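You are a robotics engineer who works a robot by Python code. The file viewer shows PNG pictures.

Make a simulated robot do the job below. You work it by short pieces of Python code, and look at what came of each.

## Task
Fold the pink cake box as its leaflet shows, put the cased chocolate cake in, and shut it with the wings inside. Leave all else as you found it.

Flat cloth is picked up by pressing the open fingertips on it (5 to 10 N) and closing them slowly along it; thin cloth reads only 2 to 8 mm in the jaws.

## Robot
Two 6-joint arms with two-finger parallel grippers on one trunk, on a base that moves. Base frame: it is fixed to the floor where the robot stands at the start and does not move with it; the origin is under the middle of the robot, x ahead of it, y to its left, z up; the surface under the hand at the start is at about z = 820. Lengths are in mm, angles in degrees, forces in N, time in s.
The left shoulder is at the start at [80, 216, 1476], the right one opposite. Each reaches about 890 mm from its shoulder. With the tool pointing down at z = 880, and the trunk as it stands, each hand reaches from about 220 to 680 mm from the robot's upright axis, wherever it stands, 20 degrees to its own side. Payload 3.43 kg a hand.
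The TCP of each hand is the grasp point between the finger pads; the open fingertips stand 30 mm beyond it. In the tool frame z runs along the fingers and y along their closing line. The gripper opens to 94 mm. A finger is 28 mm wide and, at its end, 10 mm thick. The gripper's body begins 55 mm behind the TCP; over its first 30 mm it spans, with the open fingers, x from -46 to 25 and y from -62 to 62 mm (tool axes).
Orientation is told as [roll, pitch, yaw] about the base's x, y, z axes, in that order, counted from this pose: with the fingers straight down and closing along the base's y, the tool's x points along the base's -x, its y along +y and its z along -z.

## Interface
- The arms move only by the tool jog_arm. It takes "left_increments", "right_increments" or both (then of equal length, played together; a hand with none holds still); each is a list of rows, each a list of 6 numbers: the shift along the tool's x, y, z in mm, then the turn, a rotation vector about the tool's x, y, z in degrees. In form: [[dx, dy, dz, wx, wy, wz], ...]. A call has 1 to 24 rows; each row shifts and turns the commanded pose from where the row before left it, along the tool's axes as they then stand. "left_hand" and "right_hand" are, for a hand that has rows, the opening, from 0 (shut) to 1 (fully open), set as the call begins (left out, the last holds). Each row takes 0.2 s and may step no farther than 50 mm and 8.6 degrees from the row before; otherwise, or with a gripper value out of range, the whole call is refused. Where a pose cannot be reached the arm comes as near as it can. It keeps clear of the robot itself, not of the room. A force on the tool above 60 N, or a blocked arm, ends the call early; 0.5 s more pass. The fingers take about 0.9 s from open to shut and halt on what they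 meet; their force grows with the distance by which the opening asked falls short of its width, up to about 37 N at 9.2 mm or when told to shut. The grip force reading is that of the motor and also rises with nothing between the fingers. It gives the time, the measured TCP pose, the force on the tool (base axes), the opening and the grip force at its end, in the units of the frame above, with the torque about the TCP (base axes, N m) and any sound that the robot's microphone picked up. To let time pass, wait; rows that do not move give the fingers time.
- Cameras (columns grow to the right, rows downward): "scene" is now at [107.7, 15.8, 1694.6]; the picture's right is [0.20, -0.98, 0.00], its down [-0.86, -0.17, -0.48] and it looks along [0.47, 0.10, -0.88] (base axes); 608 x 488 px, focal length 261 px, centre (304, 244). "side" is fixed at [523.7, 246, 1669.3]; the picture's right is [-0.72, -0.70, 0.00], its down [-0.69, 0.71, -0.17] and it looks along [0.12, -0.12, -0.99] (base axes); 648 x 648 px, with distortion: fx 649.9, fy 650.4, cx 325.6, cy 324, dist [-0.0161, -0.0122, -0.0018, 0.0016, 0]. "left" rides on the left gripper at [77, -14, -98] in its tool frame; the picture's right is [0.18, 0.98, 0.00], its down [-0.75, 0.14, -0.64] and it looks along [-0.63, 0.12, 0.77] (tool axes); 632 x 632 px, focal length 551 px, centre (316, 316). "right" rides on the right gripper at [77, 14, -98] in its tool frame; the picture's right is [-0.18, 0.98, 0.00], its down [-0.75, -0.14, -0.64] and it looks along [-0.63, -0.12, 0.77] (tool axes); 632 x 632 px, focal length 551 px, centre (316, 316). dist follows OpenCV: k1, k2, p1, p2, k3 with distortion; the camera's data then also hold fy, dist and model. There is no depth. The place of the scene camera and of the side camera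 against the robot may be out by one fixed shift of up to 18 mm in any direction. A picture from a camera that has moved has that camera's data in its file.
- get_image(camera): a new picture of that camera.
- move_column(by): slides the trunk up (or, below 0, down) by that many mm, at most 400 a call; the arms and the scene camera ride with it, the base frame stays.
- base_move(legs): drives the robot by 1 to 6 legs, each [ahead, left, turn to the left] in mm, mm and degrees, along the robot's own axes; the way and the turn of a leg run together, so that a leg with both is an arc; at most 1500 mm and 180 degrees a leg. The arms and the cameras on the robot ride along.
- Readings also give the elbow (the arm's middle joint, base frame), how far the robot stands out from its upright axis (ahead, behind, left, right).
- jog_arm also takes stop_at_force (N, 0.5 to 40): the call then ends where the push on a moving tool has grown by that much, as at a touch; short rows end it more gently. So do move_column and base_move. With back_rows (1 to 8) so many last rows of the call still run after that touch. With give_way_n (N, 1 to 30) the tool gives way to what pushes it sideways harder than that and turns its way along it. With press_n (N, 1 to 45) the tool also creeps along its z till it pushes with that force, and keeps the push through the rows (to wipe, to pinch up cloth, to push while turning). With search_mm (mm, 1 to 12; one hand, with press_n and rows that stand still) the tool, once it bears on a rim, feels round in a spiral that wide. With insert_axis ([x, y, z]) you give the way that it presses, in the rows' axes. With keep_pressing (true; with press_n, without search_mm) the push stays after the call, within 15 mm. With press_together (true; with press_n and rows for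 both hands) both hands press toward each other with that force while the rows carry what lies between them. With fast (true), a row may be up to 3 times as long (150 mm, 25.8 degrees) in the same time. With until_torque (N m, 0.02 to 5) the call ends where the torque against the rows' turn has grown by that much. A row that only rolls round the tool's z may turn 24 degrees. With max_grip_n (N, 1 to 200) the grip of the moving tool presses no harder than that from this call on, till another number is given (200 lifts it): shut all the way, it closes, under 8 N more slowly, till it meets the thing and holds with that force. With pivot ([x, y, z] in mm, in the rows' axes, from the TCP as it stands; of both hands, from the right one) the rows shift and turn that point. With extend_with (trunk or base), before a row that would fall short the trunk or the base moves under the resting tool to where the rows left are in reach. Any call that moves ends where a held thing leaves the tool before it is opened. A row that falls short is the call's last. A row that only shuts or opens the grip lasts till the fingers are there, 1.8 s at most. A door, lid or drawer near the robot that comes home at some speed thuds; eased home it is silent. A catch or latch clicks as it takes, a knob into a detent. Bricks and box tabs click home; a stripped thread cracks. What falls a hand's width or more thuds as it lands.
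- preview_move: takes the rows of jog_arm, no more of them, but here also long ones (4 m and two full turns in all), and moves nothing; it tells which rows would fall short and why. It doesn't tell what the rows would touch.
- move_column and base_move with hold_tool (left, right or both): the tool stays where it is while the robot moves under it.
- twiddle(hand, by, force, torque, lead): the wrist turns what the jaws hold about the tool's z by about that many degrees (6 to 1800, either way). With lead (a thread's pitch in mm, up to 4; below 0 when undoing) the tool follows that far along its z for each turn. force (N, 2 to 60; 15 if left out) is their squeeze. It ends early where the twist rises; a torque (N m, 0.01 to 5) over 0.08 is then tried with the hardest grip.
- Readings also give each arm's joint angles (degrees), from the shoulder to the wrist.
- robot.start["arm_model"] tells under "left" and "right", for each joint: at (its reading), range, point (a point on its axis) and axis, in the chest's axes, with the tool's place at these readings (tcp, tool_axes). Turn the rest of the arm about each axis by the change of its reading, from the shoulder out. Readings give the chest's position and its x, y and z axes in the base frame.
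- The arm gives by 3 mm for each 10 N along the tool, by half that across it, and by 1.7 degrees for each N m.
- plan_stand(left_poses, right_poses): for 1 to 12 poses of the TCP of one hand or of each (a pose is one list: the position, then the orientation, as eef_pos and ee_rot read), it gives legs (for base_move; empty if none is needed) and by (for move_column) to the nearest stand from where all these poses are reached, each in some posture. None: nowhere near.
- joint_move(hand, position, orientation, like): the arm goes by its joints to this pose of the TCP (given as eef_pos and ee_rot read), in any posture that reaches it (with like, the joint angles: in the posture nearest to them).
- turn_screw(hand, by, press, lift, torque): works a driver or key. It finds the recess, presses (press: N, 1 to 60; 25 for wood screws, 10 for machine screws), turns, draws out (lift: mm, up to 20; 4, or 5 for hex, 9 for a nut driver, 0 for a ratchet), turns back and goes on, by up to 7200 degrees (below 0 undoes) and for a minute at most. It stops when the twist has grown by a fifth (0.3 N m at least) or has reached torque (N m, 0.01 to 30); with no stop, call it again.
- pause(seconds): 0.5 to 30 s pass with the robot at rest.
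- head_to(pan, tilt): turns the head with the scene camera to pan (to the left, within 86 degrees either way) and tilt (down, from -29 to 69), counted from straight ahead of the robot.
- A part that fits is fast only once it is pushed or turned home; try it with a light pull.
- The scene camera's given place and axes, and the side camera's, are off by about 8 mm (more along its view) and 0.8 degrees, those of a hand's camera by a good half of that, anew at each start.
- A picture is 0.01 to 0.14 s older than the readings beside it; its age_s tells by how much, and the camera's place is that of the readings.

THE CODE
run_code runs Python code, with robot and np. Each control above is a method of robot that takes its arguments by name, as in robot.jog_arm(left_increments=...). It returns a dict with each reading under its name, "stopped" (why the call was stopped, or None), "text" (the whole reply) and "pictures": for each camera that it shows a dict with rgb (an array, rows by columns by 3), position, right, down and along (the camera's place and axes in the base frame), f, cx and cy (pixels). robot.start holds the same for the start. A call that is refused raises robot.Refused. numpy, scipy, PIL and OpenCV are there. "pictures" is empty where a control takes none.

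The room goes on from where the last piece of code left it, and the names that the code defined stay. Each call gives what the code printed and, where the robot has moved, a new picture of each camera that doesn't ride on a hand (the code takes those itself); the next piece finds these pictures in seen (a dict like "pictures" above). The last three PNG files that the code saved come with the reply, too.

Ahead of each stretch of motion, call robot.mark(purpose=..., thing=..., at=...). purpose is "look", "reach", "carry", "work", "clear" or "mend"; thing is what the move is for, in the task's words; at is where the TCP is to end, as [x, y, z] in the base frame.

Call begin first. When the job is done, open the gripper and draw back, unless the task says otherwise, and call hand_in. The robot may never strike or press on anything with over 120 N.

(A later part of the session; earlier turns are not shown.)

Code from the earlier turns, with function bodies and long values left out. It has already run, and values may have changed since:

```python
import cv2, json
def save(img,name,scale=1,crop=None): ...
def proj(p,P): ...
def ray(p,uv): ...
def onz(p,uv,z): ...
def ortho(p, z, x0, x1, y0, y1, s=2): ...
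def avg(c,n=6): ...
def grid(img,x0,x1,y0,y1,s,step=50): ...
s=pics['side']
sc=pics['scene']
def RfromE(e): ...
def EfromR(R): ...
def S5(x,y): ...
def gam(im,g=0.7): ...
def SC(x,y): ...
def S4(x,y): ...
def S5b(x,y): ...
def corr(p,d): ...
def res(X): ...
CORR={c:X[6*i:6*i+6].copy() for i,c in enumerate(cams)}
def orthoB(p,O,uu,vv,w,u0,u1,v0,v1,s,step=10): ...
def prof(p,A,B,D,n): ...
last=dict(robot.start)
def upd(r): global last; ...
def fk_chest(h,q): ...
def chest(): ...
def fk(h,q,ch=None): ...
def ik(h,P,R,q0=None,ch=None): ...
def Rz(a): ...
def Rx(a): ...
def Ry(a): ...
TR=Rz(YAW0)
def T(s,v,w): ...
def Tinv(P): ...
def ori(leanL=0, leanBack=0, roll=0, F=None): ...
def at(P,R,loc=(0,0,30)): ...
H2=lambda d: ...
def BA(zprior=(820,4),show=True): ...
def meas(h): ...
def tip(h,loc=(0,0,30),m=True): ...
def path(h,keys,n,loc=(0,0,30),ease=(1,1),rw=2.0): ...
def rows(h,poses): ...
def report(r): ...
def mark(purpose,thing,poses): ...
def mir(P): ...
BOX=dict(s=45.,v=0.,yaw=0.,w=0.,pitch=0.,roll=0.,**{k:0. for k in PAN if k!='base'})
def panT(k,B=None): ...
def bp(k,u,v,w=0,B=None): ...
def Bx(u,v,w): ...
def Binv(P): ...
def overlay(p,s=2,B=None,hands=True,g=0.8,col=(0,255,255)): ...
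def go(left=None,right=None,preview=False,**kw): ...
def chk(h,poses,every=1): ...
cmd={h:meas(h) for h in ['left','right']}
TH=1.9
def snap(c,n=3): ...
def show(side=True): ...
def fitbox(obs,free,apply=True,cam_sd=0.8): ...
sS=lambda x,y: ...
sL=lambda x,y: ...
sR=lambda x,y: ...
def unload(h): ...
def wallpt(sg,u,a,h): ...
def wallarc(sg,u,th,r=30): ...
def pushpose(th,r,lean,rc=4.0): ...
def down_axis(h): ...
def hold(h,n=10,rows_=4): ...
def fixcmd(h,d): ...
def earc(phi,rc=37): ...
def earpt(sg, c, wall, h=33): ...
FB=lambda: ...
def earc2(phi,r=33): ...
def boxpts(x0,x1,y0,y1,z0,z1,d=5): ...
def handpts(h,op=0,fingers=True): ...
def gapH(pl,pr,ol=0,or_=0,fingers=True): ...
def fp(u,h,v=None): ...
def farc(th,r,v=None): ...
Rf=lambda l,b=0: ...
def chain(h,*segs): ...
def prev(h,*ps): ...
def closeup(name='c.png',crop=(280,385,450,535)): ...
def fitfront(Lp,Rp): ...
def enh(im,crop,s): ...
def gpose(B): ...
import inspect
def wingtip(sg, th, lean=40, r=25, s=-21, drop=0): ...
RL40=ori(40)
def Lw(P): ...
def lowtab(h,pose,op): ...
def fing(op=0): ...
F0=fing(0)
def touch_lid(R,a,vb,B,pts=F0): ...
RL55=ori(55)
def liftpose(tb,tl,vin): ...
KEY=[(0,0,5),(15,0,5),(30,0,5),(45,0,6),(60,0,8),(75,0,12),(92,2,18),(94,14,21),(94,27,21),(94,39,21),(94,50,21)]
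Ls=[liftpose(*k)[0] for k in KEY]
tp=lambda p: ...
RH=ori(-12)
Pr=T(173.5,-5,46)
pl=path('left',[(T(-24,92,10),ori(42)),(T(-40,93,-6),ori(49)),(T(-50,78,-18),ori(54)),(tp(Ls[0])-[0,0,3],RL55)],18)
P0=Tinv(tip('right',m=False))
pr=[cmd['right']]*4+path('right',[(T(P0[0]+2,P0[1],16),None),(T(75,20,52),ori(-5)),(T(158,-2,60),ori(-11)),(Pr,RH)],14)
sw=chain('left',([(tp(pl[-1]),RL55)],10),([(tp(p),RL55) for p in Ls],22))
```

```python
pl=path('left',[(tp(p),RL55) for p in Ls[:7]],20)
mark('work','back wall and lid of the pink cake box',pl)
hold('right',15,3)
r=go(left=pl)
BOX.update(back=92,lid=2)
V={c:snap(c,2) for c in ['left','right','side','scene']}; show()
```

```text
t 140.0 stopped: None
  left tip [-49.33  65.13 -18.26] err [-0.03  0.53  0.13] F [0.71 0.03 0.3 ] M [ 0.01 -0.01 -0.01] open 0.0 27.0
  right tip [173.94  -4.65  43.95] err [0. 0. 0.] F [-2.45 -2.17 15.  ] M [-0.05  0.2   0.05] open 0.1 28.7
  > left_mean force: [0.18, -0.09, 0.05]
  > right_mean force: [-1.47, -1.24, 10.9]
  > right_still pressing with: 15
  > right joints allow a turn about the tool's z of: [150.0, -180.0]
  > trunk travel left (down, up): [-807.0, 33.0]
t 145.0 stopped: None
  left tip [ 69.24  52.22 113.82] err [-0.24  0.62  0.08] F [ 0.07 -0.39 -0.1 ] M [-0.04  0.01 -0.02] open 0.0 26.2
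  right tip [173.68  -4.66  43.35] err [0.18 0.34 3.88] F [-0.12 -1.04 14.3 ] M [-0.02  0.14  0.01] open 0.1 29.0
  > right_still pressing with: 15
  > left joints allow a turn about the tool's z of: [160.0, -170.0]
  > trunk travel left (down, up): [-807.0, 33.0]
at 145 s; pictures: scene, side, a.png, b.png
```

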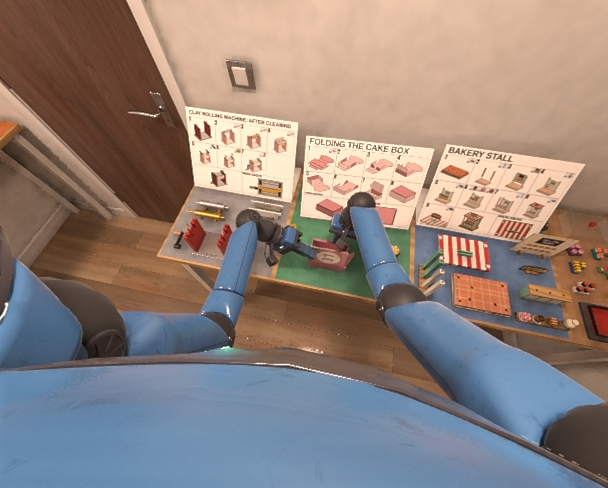

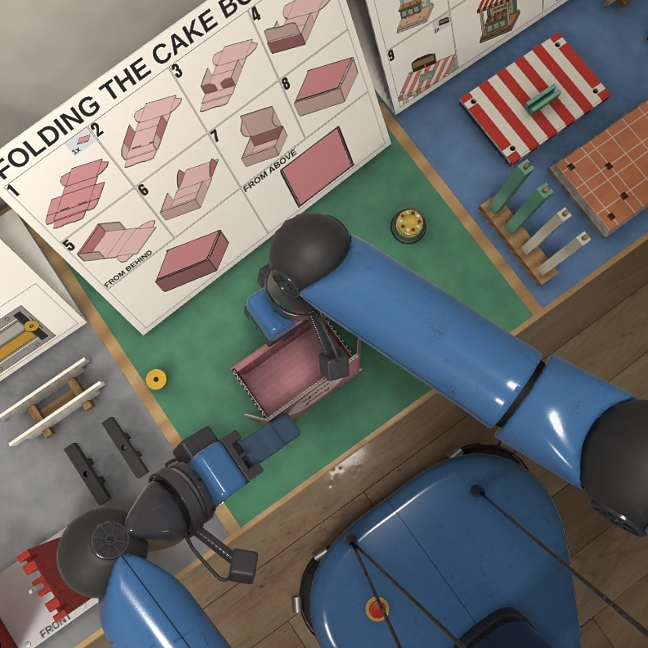

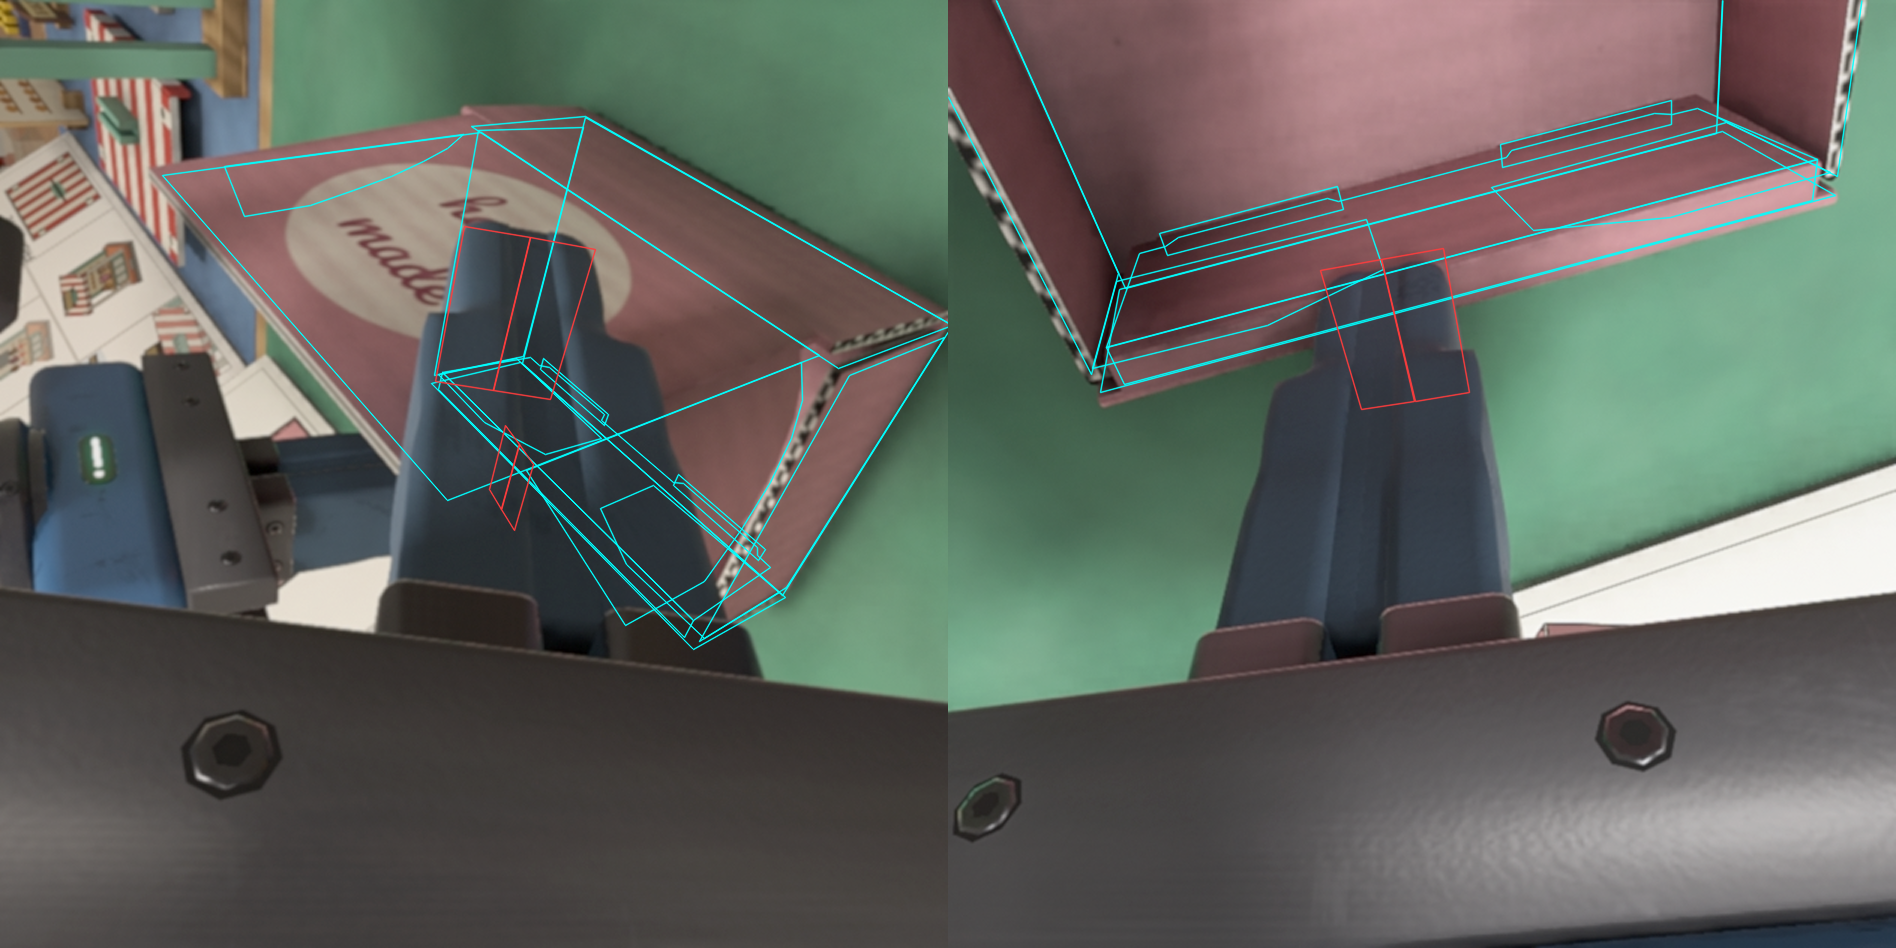

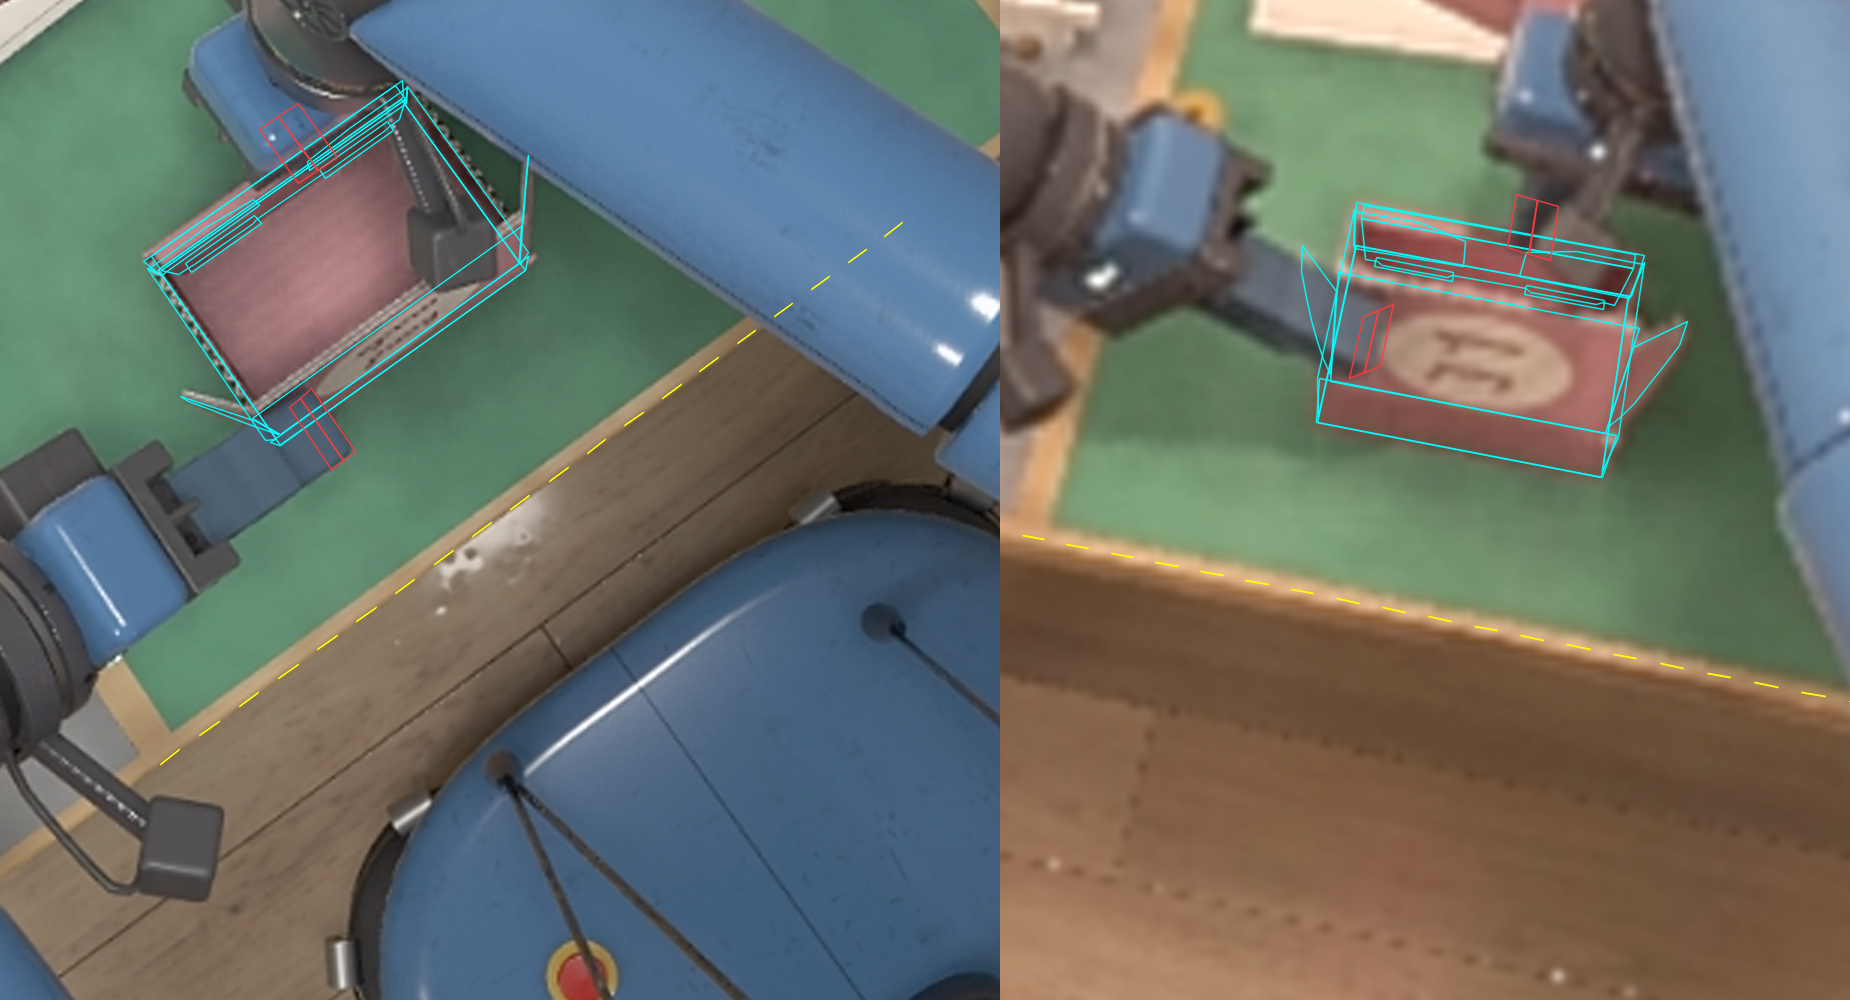

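```python
for sec in (2,2):
    r=upd(robot.pause(seconds=sec)); print([ (k,(TR.T@np.array(v)).round(2)) for k,v in r.items() if 'force' in k and 'grip' not in k])
```

```text
[('left_force', array([ 0.06,  0.21, -0.3 ])), ('left_mean force', array([-0.06, -0.05, -0.02])), ('right_force', array([-0.53, -1.01, 14.7 ])), ('right_mean force', array([-0.53, -0.44, 14.65]))]
[('left_force', array([-0.86,  0.25, -0.5 ])), ('left_mean force', array([-0.28, -0.03,  0.03])), ('right_force', array([-0.63,  0.09, 14.4 ])), ('right_mean force', array([-0.62, -0.6 , 14.41]))]
at 149 s; pictures: scene, side
```

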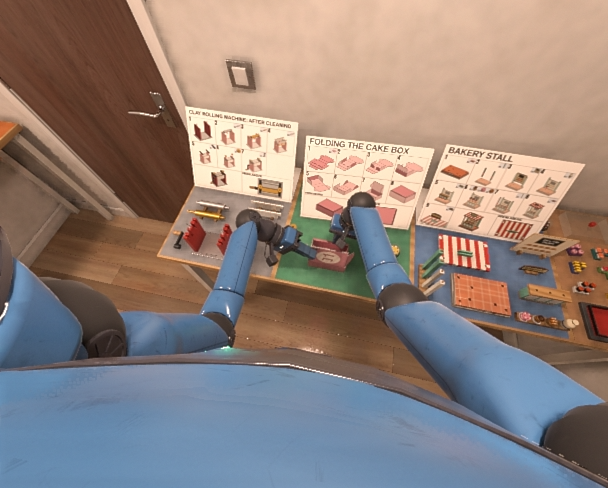

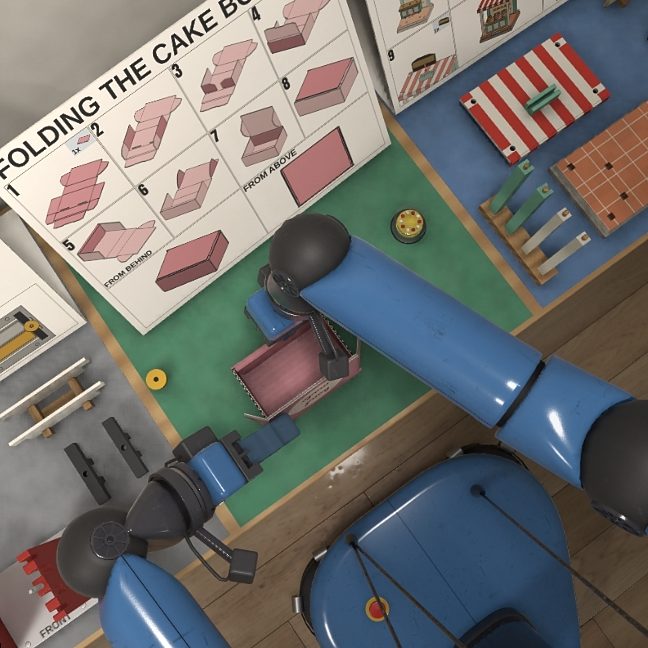

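```python
pl=path('left',[(tp(p),RL55) for p in Ls[7:10]],7); pl+= [pl[-1]]*5
mark('work','lid of the pink cake box',pl)
r=go(left=pl)
print([ (k,(TR.T@np.array(v)).round(2)) for k,v in r.items() if 'mean force' in k])
BOX.update(back=94,lid=39)
V={c:snap(c,2) for c in ['left','right','side','scene']}; show()
```

```text
t 151.4 stopped: None
  left tip [117.12  49.   102.4 ] err [ 0.88  0.4  -0.05] F [-0.45  0.22 -0.2 ] M [-0.03  0.03 -0.01] open 0.0 26.4
  right tip [175.23  -4.24  42.67] err [1.73 0.76 3.2 ] F [ 0.39  0.07 13.9 ] M [0.01 0.13 0.  ] open 0.1 28.6
  > left_mean force: [-0.49, 0.44, 0.01]
  > right_mean force: [0.06, -0.58, 14.59]
  > right_still pressing with: 15
  > left joints allow a turn about the tool's z of: [160.0, -180.0]
  > trunk travel left (down, up): [-807.0, 33.0]
[('left_mean force', array([-0.56,  0.35,  0.01])), ('right_mean force', array([ 0.16, -0.56, 14.59]))]
at 151 s; pictures: scene, side, a.png, b.png
```

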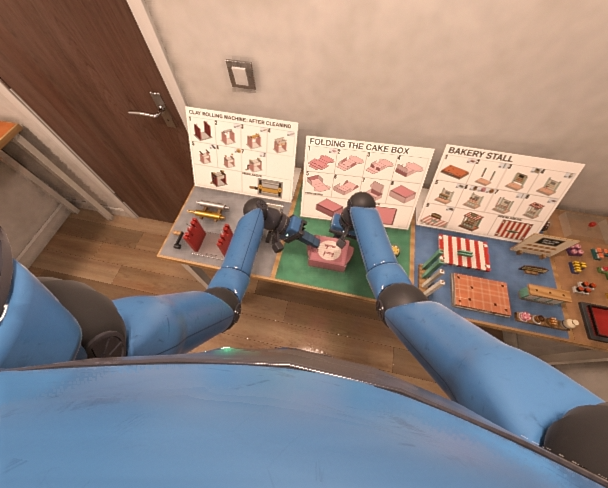

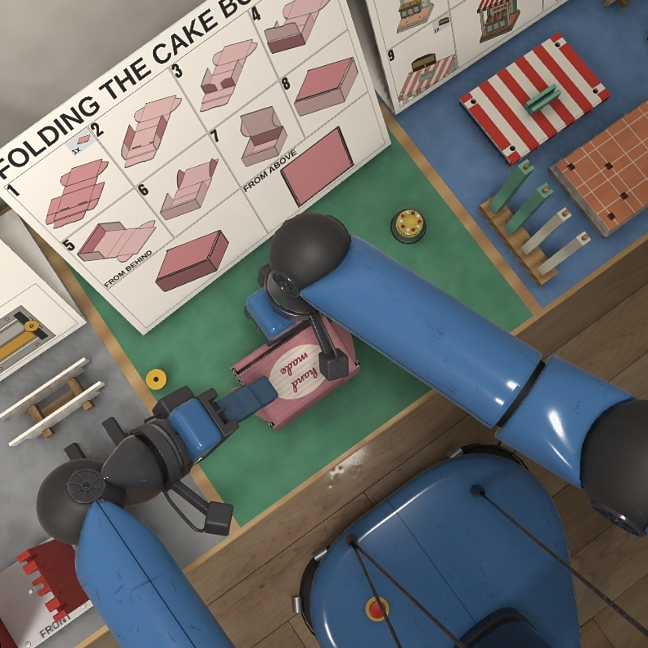

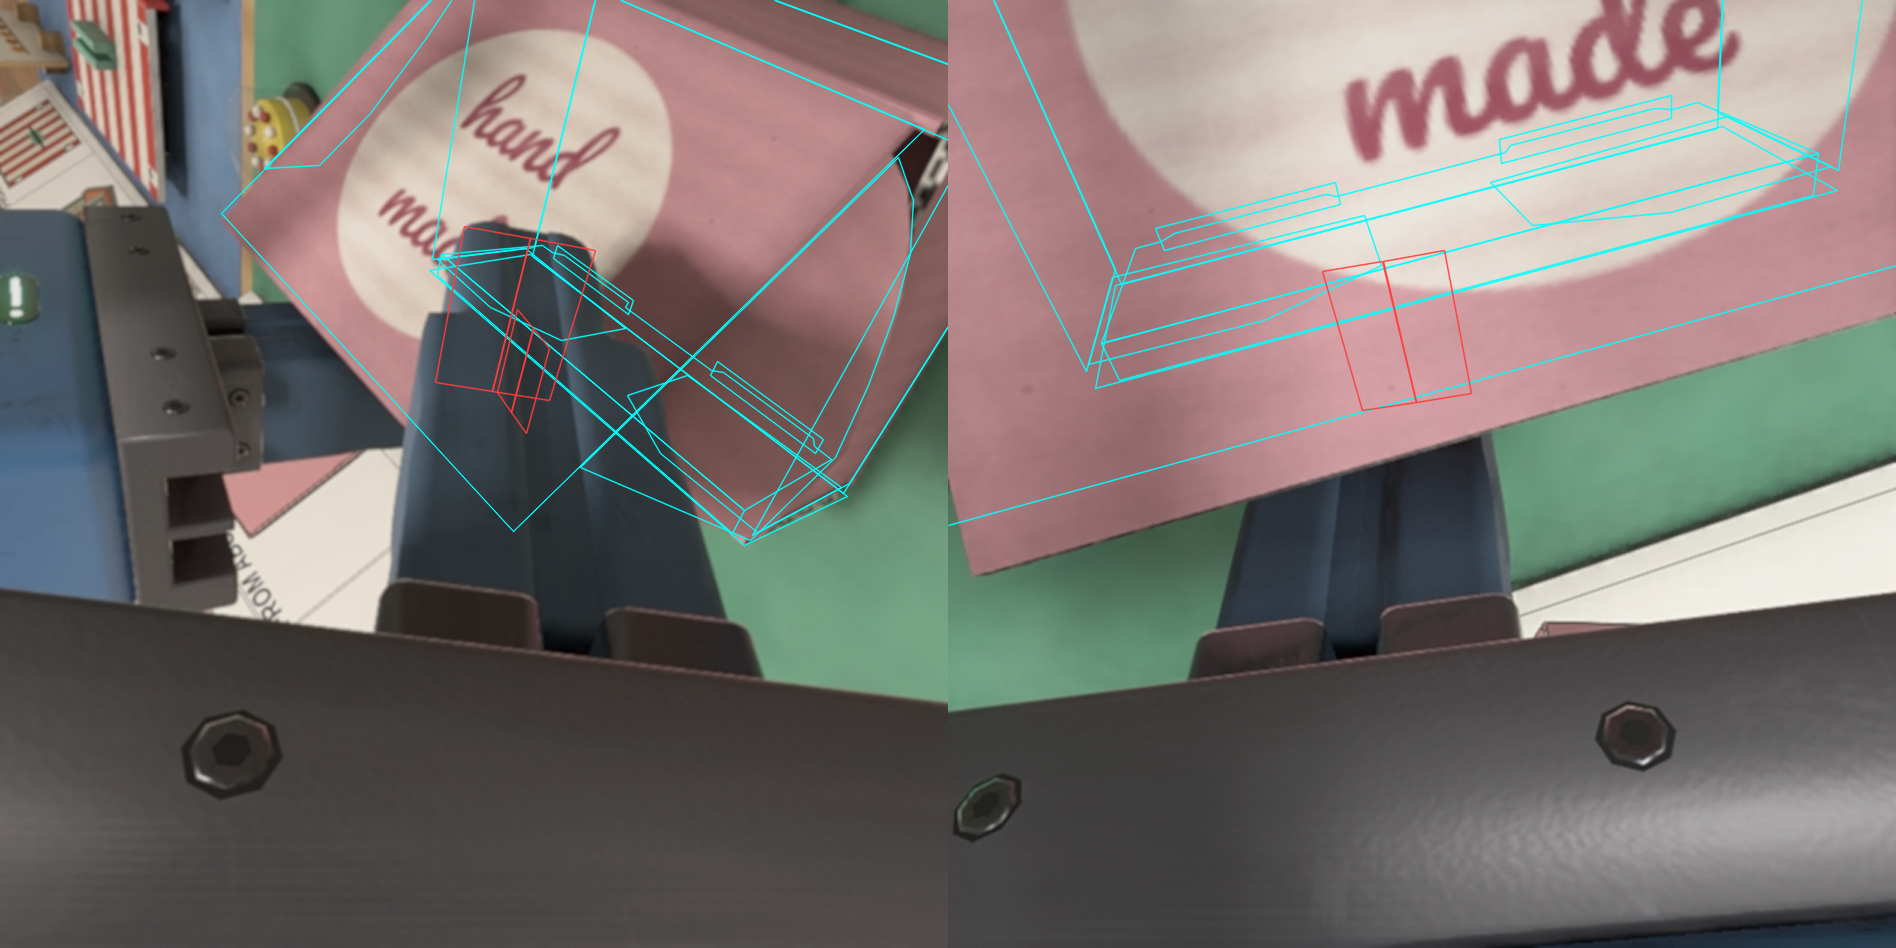

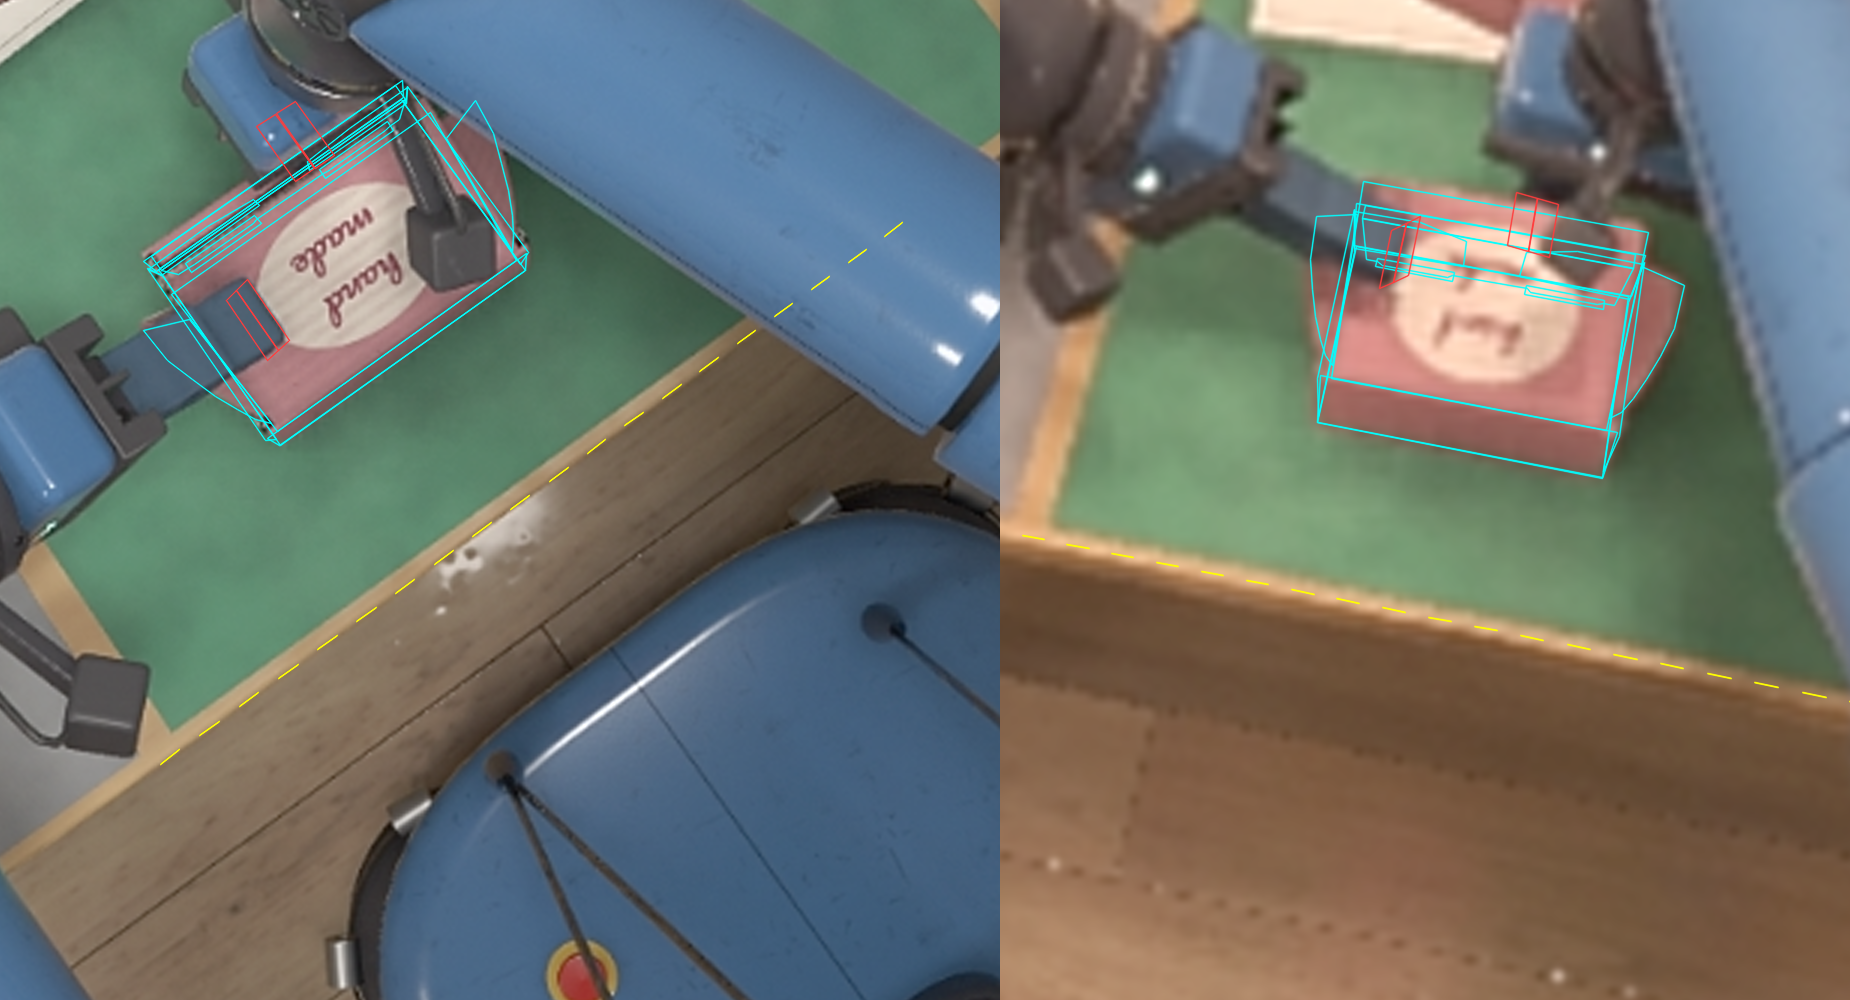

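```python
pl=path('left',[(tp(Ls[8]),None),(tp(Ls[7]),None),(tp(Ls[6]),None),(T(28,54,100),None),(T(-4,62,90),None),(T(-32,100,112),None),(T(-42,150,165),None)],24)
P0=Tinv(tip('right',m=False))
pr=[cmd['right']]*12+path('right',[(T(P0[0],P0[1]-3,62),None),(T(165,-60,150),ori(-7,5)),(T(140,-190,215),ori(0,15))],12)
go(pl,pr,preview=True); print([gapH(a,b,0,0) for a,b in zip(pl,pr)])
mark('clear','lid of the pink cake box',pl)
r=go(pl,pr)
BOX.update(back=46,lid=12)
V={c:snap(c,2) for c in ['left','right','side','scene']}; show()
```

```text
left_increments 24 max 14.7 0.0
right_increments 24 max 29.1 2.3
every row is in reach
[38.2, 39.3, 42.4, 48.3, 52.4, 55.8, 58.6, 62.6, 69.0, 77.4, 88.5, 98.6, 112.0, 130.3, 151.8, 174.6, 196.5, 215.8, 235.5, 256.9, 279.9, 303.8, 320.7, 329.3]
t 157.2 stopped: None
  left tip [-39.93 150.26 164.54] err [ 2.07  0.26 -0.46] F [-0.55  0.21  0.5 ] M [-0.01 -0.01  0.02] open 0.0 26.6
  right tip [ 142.6  -190.48  212.54] err [ 2.6  -0.48 -2.46] F [-0.47  0.32 -0.3 ] M [-0.01  0.02 -0.02] open 0.1 29.0
  > left joints allow a turn about the tool's z of: [160.0, -180.0]
  > right joints allow a turn about the tool's z of: [170.0, -170.0]
  > trunk travel left (down, up): [-807.0, 33.0]
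at 157 s; pictures: scene, side, a.png, b.png
```

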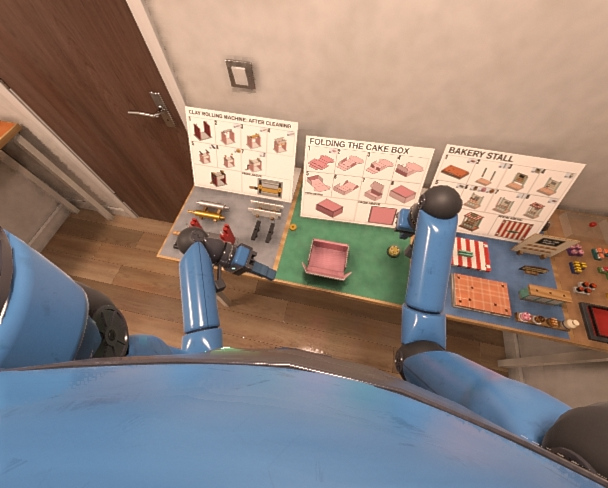

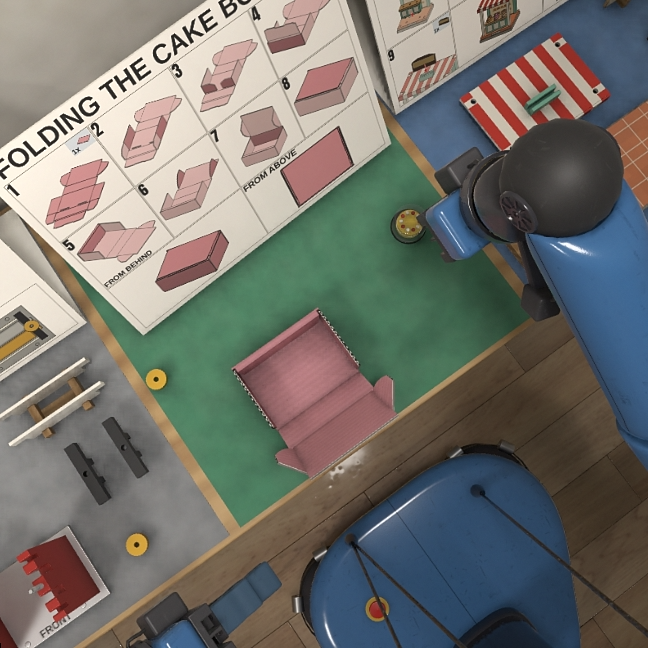

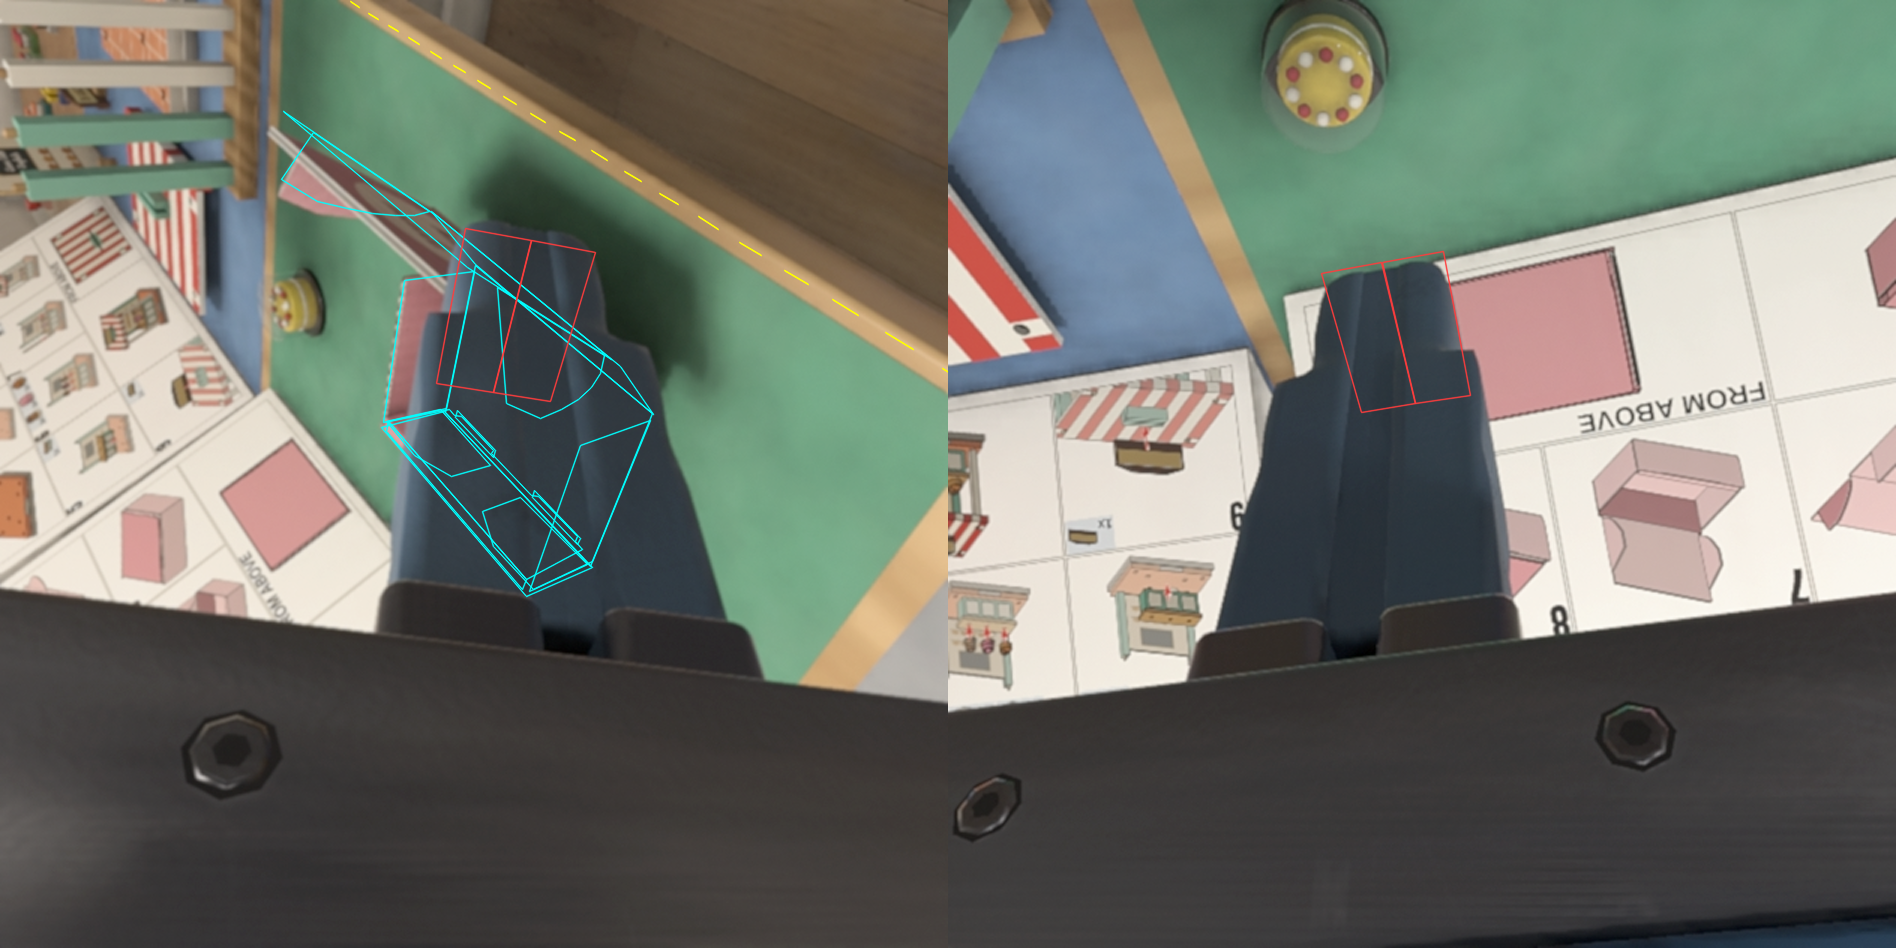

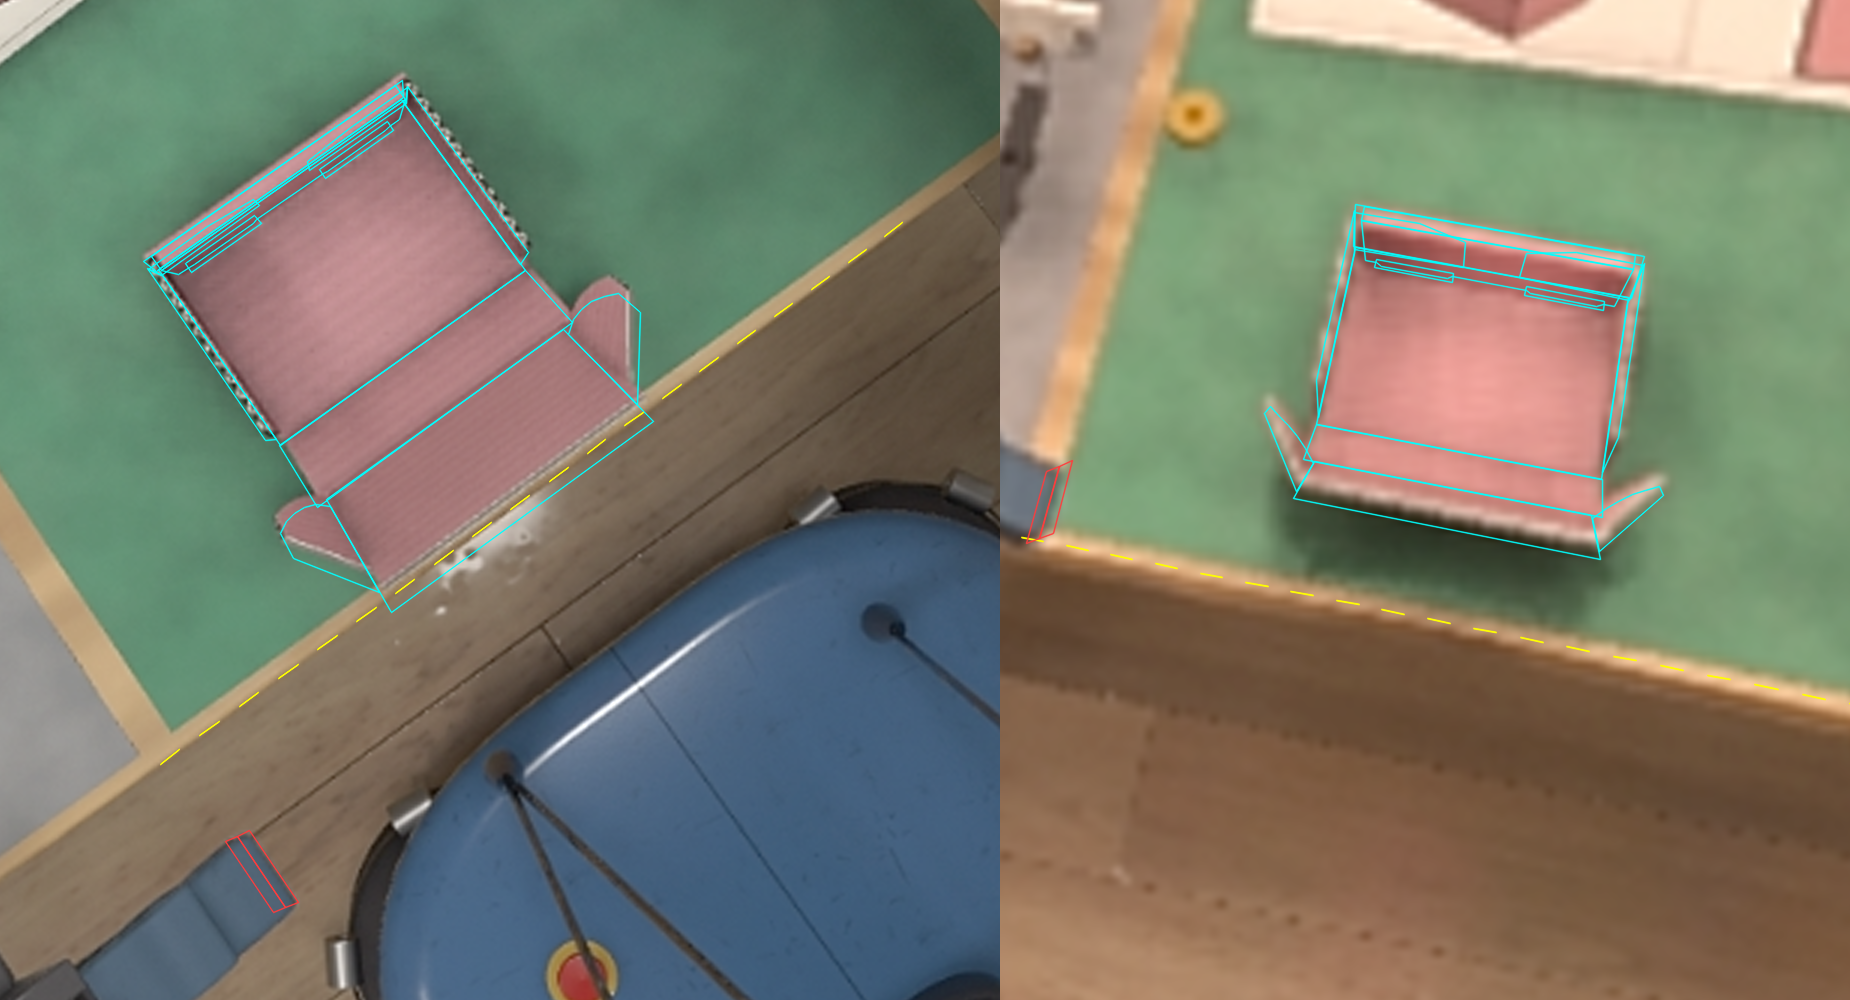

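```python
BOX.update(back=48,lid=17,s=167.8)
S0=snap('scene',4)
save(enh(S0['rgb'],(440,140,608,400),7),'a.png')
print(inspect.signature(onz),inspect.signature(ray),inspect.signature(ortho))
for n,px in dict(cake=(546,227),wall_foot_l=(514,250),wall_foot_r=(549,258),leaflet_foot_r=(535,242)).items(): print(n,Tinv(onz(S0,px,820.8)))
for n,px in dict(leg=(505,335),leg2=(520,390)).items(): print(n,Tinv(onz(S0,px,0)))
for z in (100,250,350): print(z,[Tinv(onz(V['side'],px,z)).round() for px in [(492,447),(456,452),(507,446),(400,480),(320,552),(298,604),(530,480),(565,550)]])
print(last['stands out'],robot.start['stands out'])
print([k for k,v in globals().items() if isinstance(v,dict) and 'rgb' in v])
```

```text
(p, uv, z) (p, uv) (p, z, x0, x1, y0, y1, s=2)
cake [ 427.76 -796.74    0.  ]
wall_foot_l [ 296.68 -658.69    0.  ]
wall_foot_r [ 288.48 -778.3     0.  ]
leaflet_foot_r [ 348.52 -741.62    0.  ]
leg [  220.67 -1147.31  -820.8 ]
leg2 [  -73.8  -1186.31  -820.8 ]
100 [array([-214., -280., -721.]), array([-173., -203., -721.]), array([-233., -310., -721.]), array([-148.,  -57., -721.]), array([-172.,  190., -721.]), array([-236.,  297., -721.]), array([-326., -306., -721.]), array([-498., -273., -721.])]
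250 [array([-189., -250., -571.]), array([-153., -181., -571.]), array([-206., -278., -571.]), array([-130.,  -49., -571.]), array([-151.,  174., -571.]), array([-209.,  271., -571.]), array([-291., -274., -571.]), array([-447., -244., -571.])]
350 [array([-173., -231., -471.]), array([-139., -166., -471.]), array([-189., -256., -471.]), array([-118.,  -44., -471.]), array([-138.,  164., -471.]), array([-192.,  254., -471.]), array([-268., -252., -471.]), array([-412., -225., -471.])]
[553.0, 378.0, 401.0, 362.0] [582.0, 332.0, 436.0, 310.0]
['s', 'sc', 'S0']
at 157 s; pictures: a.png
```

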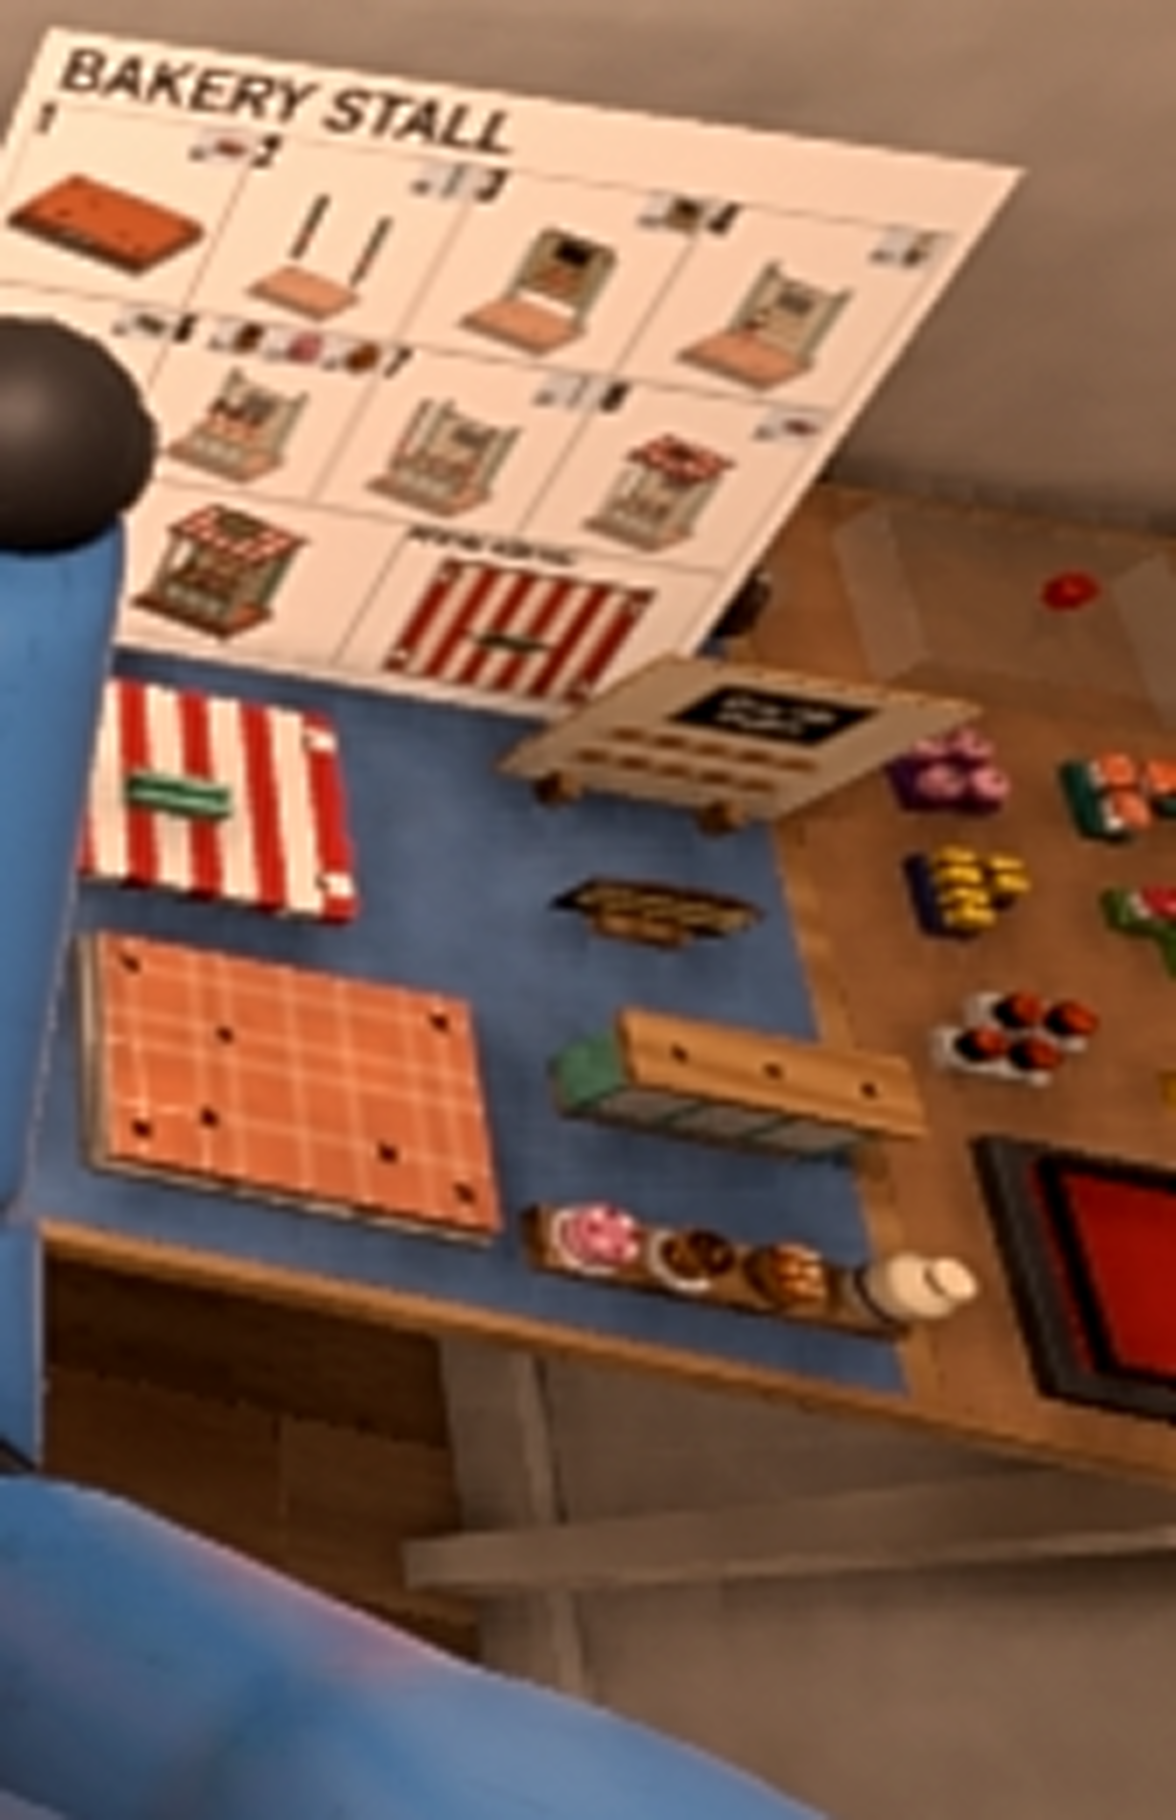

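```python
St=corr(dict(robot.start['pictures']['scene']),CORR['scene'])
print(CORR['scene']); print(Tinv(St['position']),Tinv(S0['position']),sc['position'],s['position'])
im=sc['rgb'] if np.linalg.norm(np.array(sc['position'])-np.array(robot.start['pictures']['scene']['position']))<15 else St['rgb']
save(enh(im,(370,130,590,330),8),'a.png')
save(cv2.resize(gam(im),None,fx=3,fy=3,interpolation=cv2.INTER_CUBIC),'b.png')
```

```text
[ 0.98 10.8   4.95 -0.78 -0.17 -0.4 ]
[-335.05 -275.64  864.27] [-287.46   14.15  864.27] [ 107.7   15.8 1694.6] [ 523.7  246.  1669.3]
at 157 s; pictures: a.png, b.png
```

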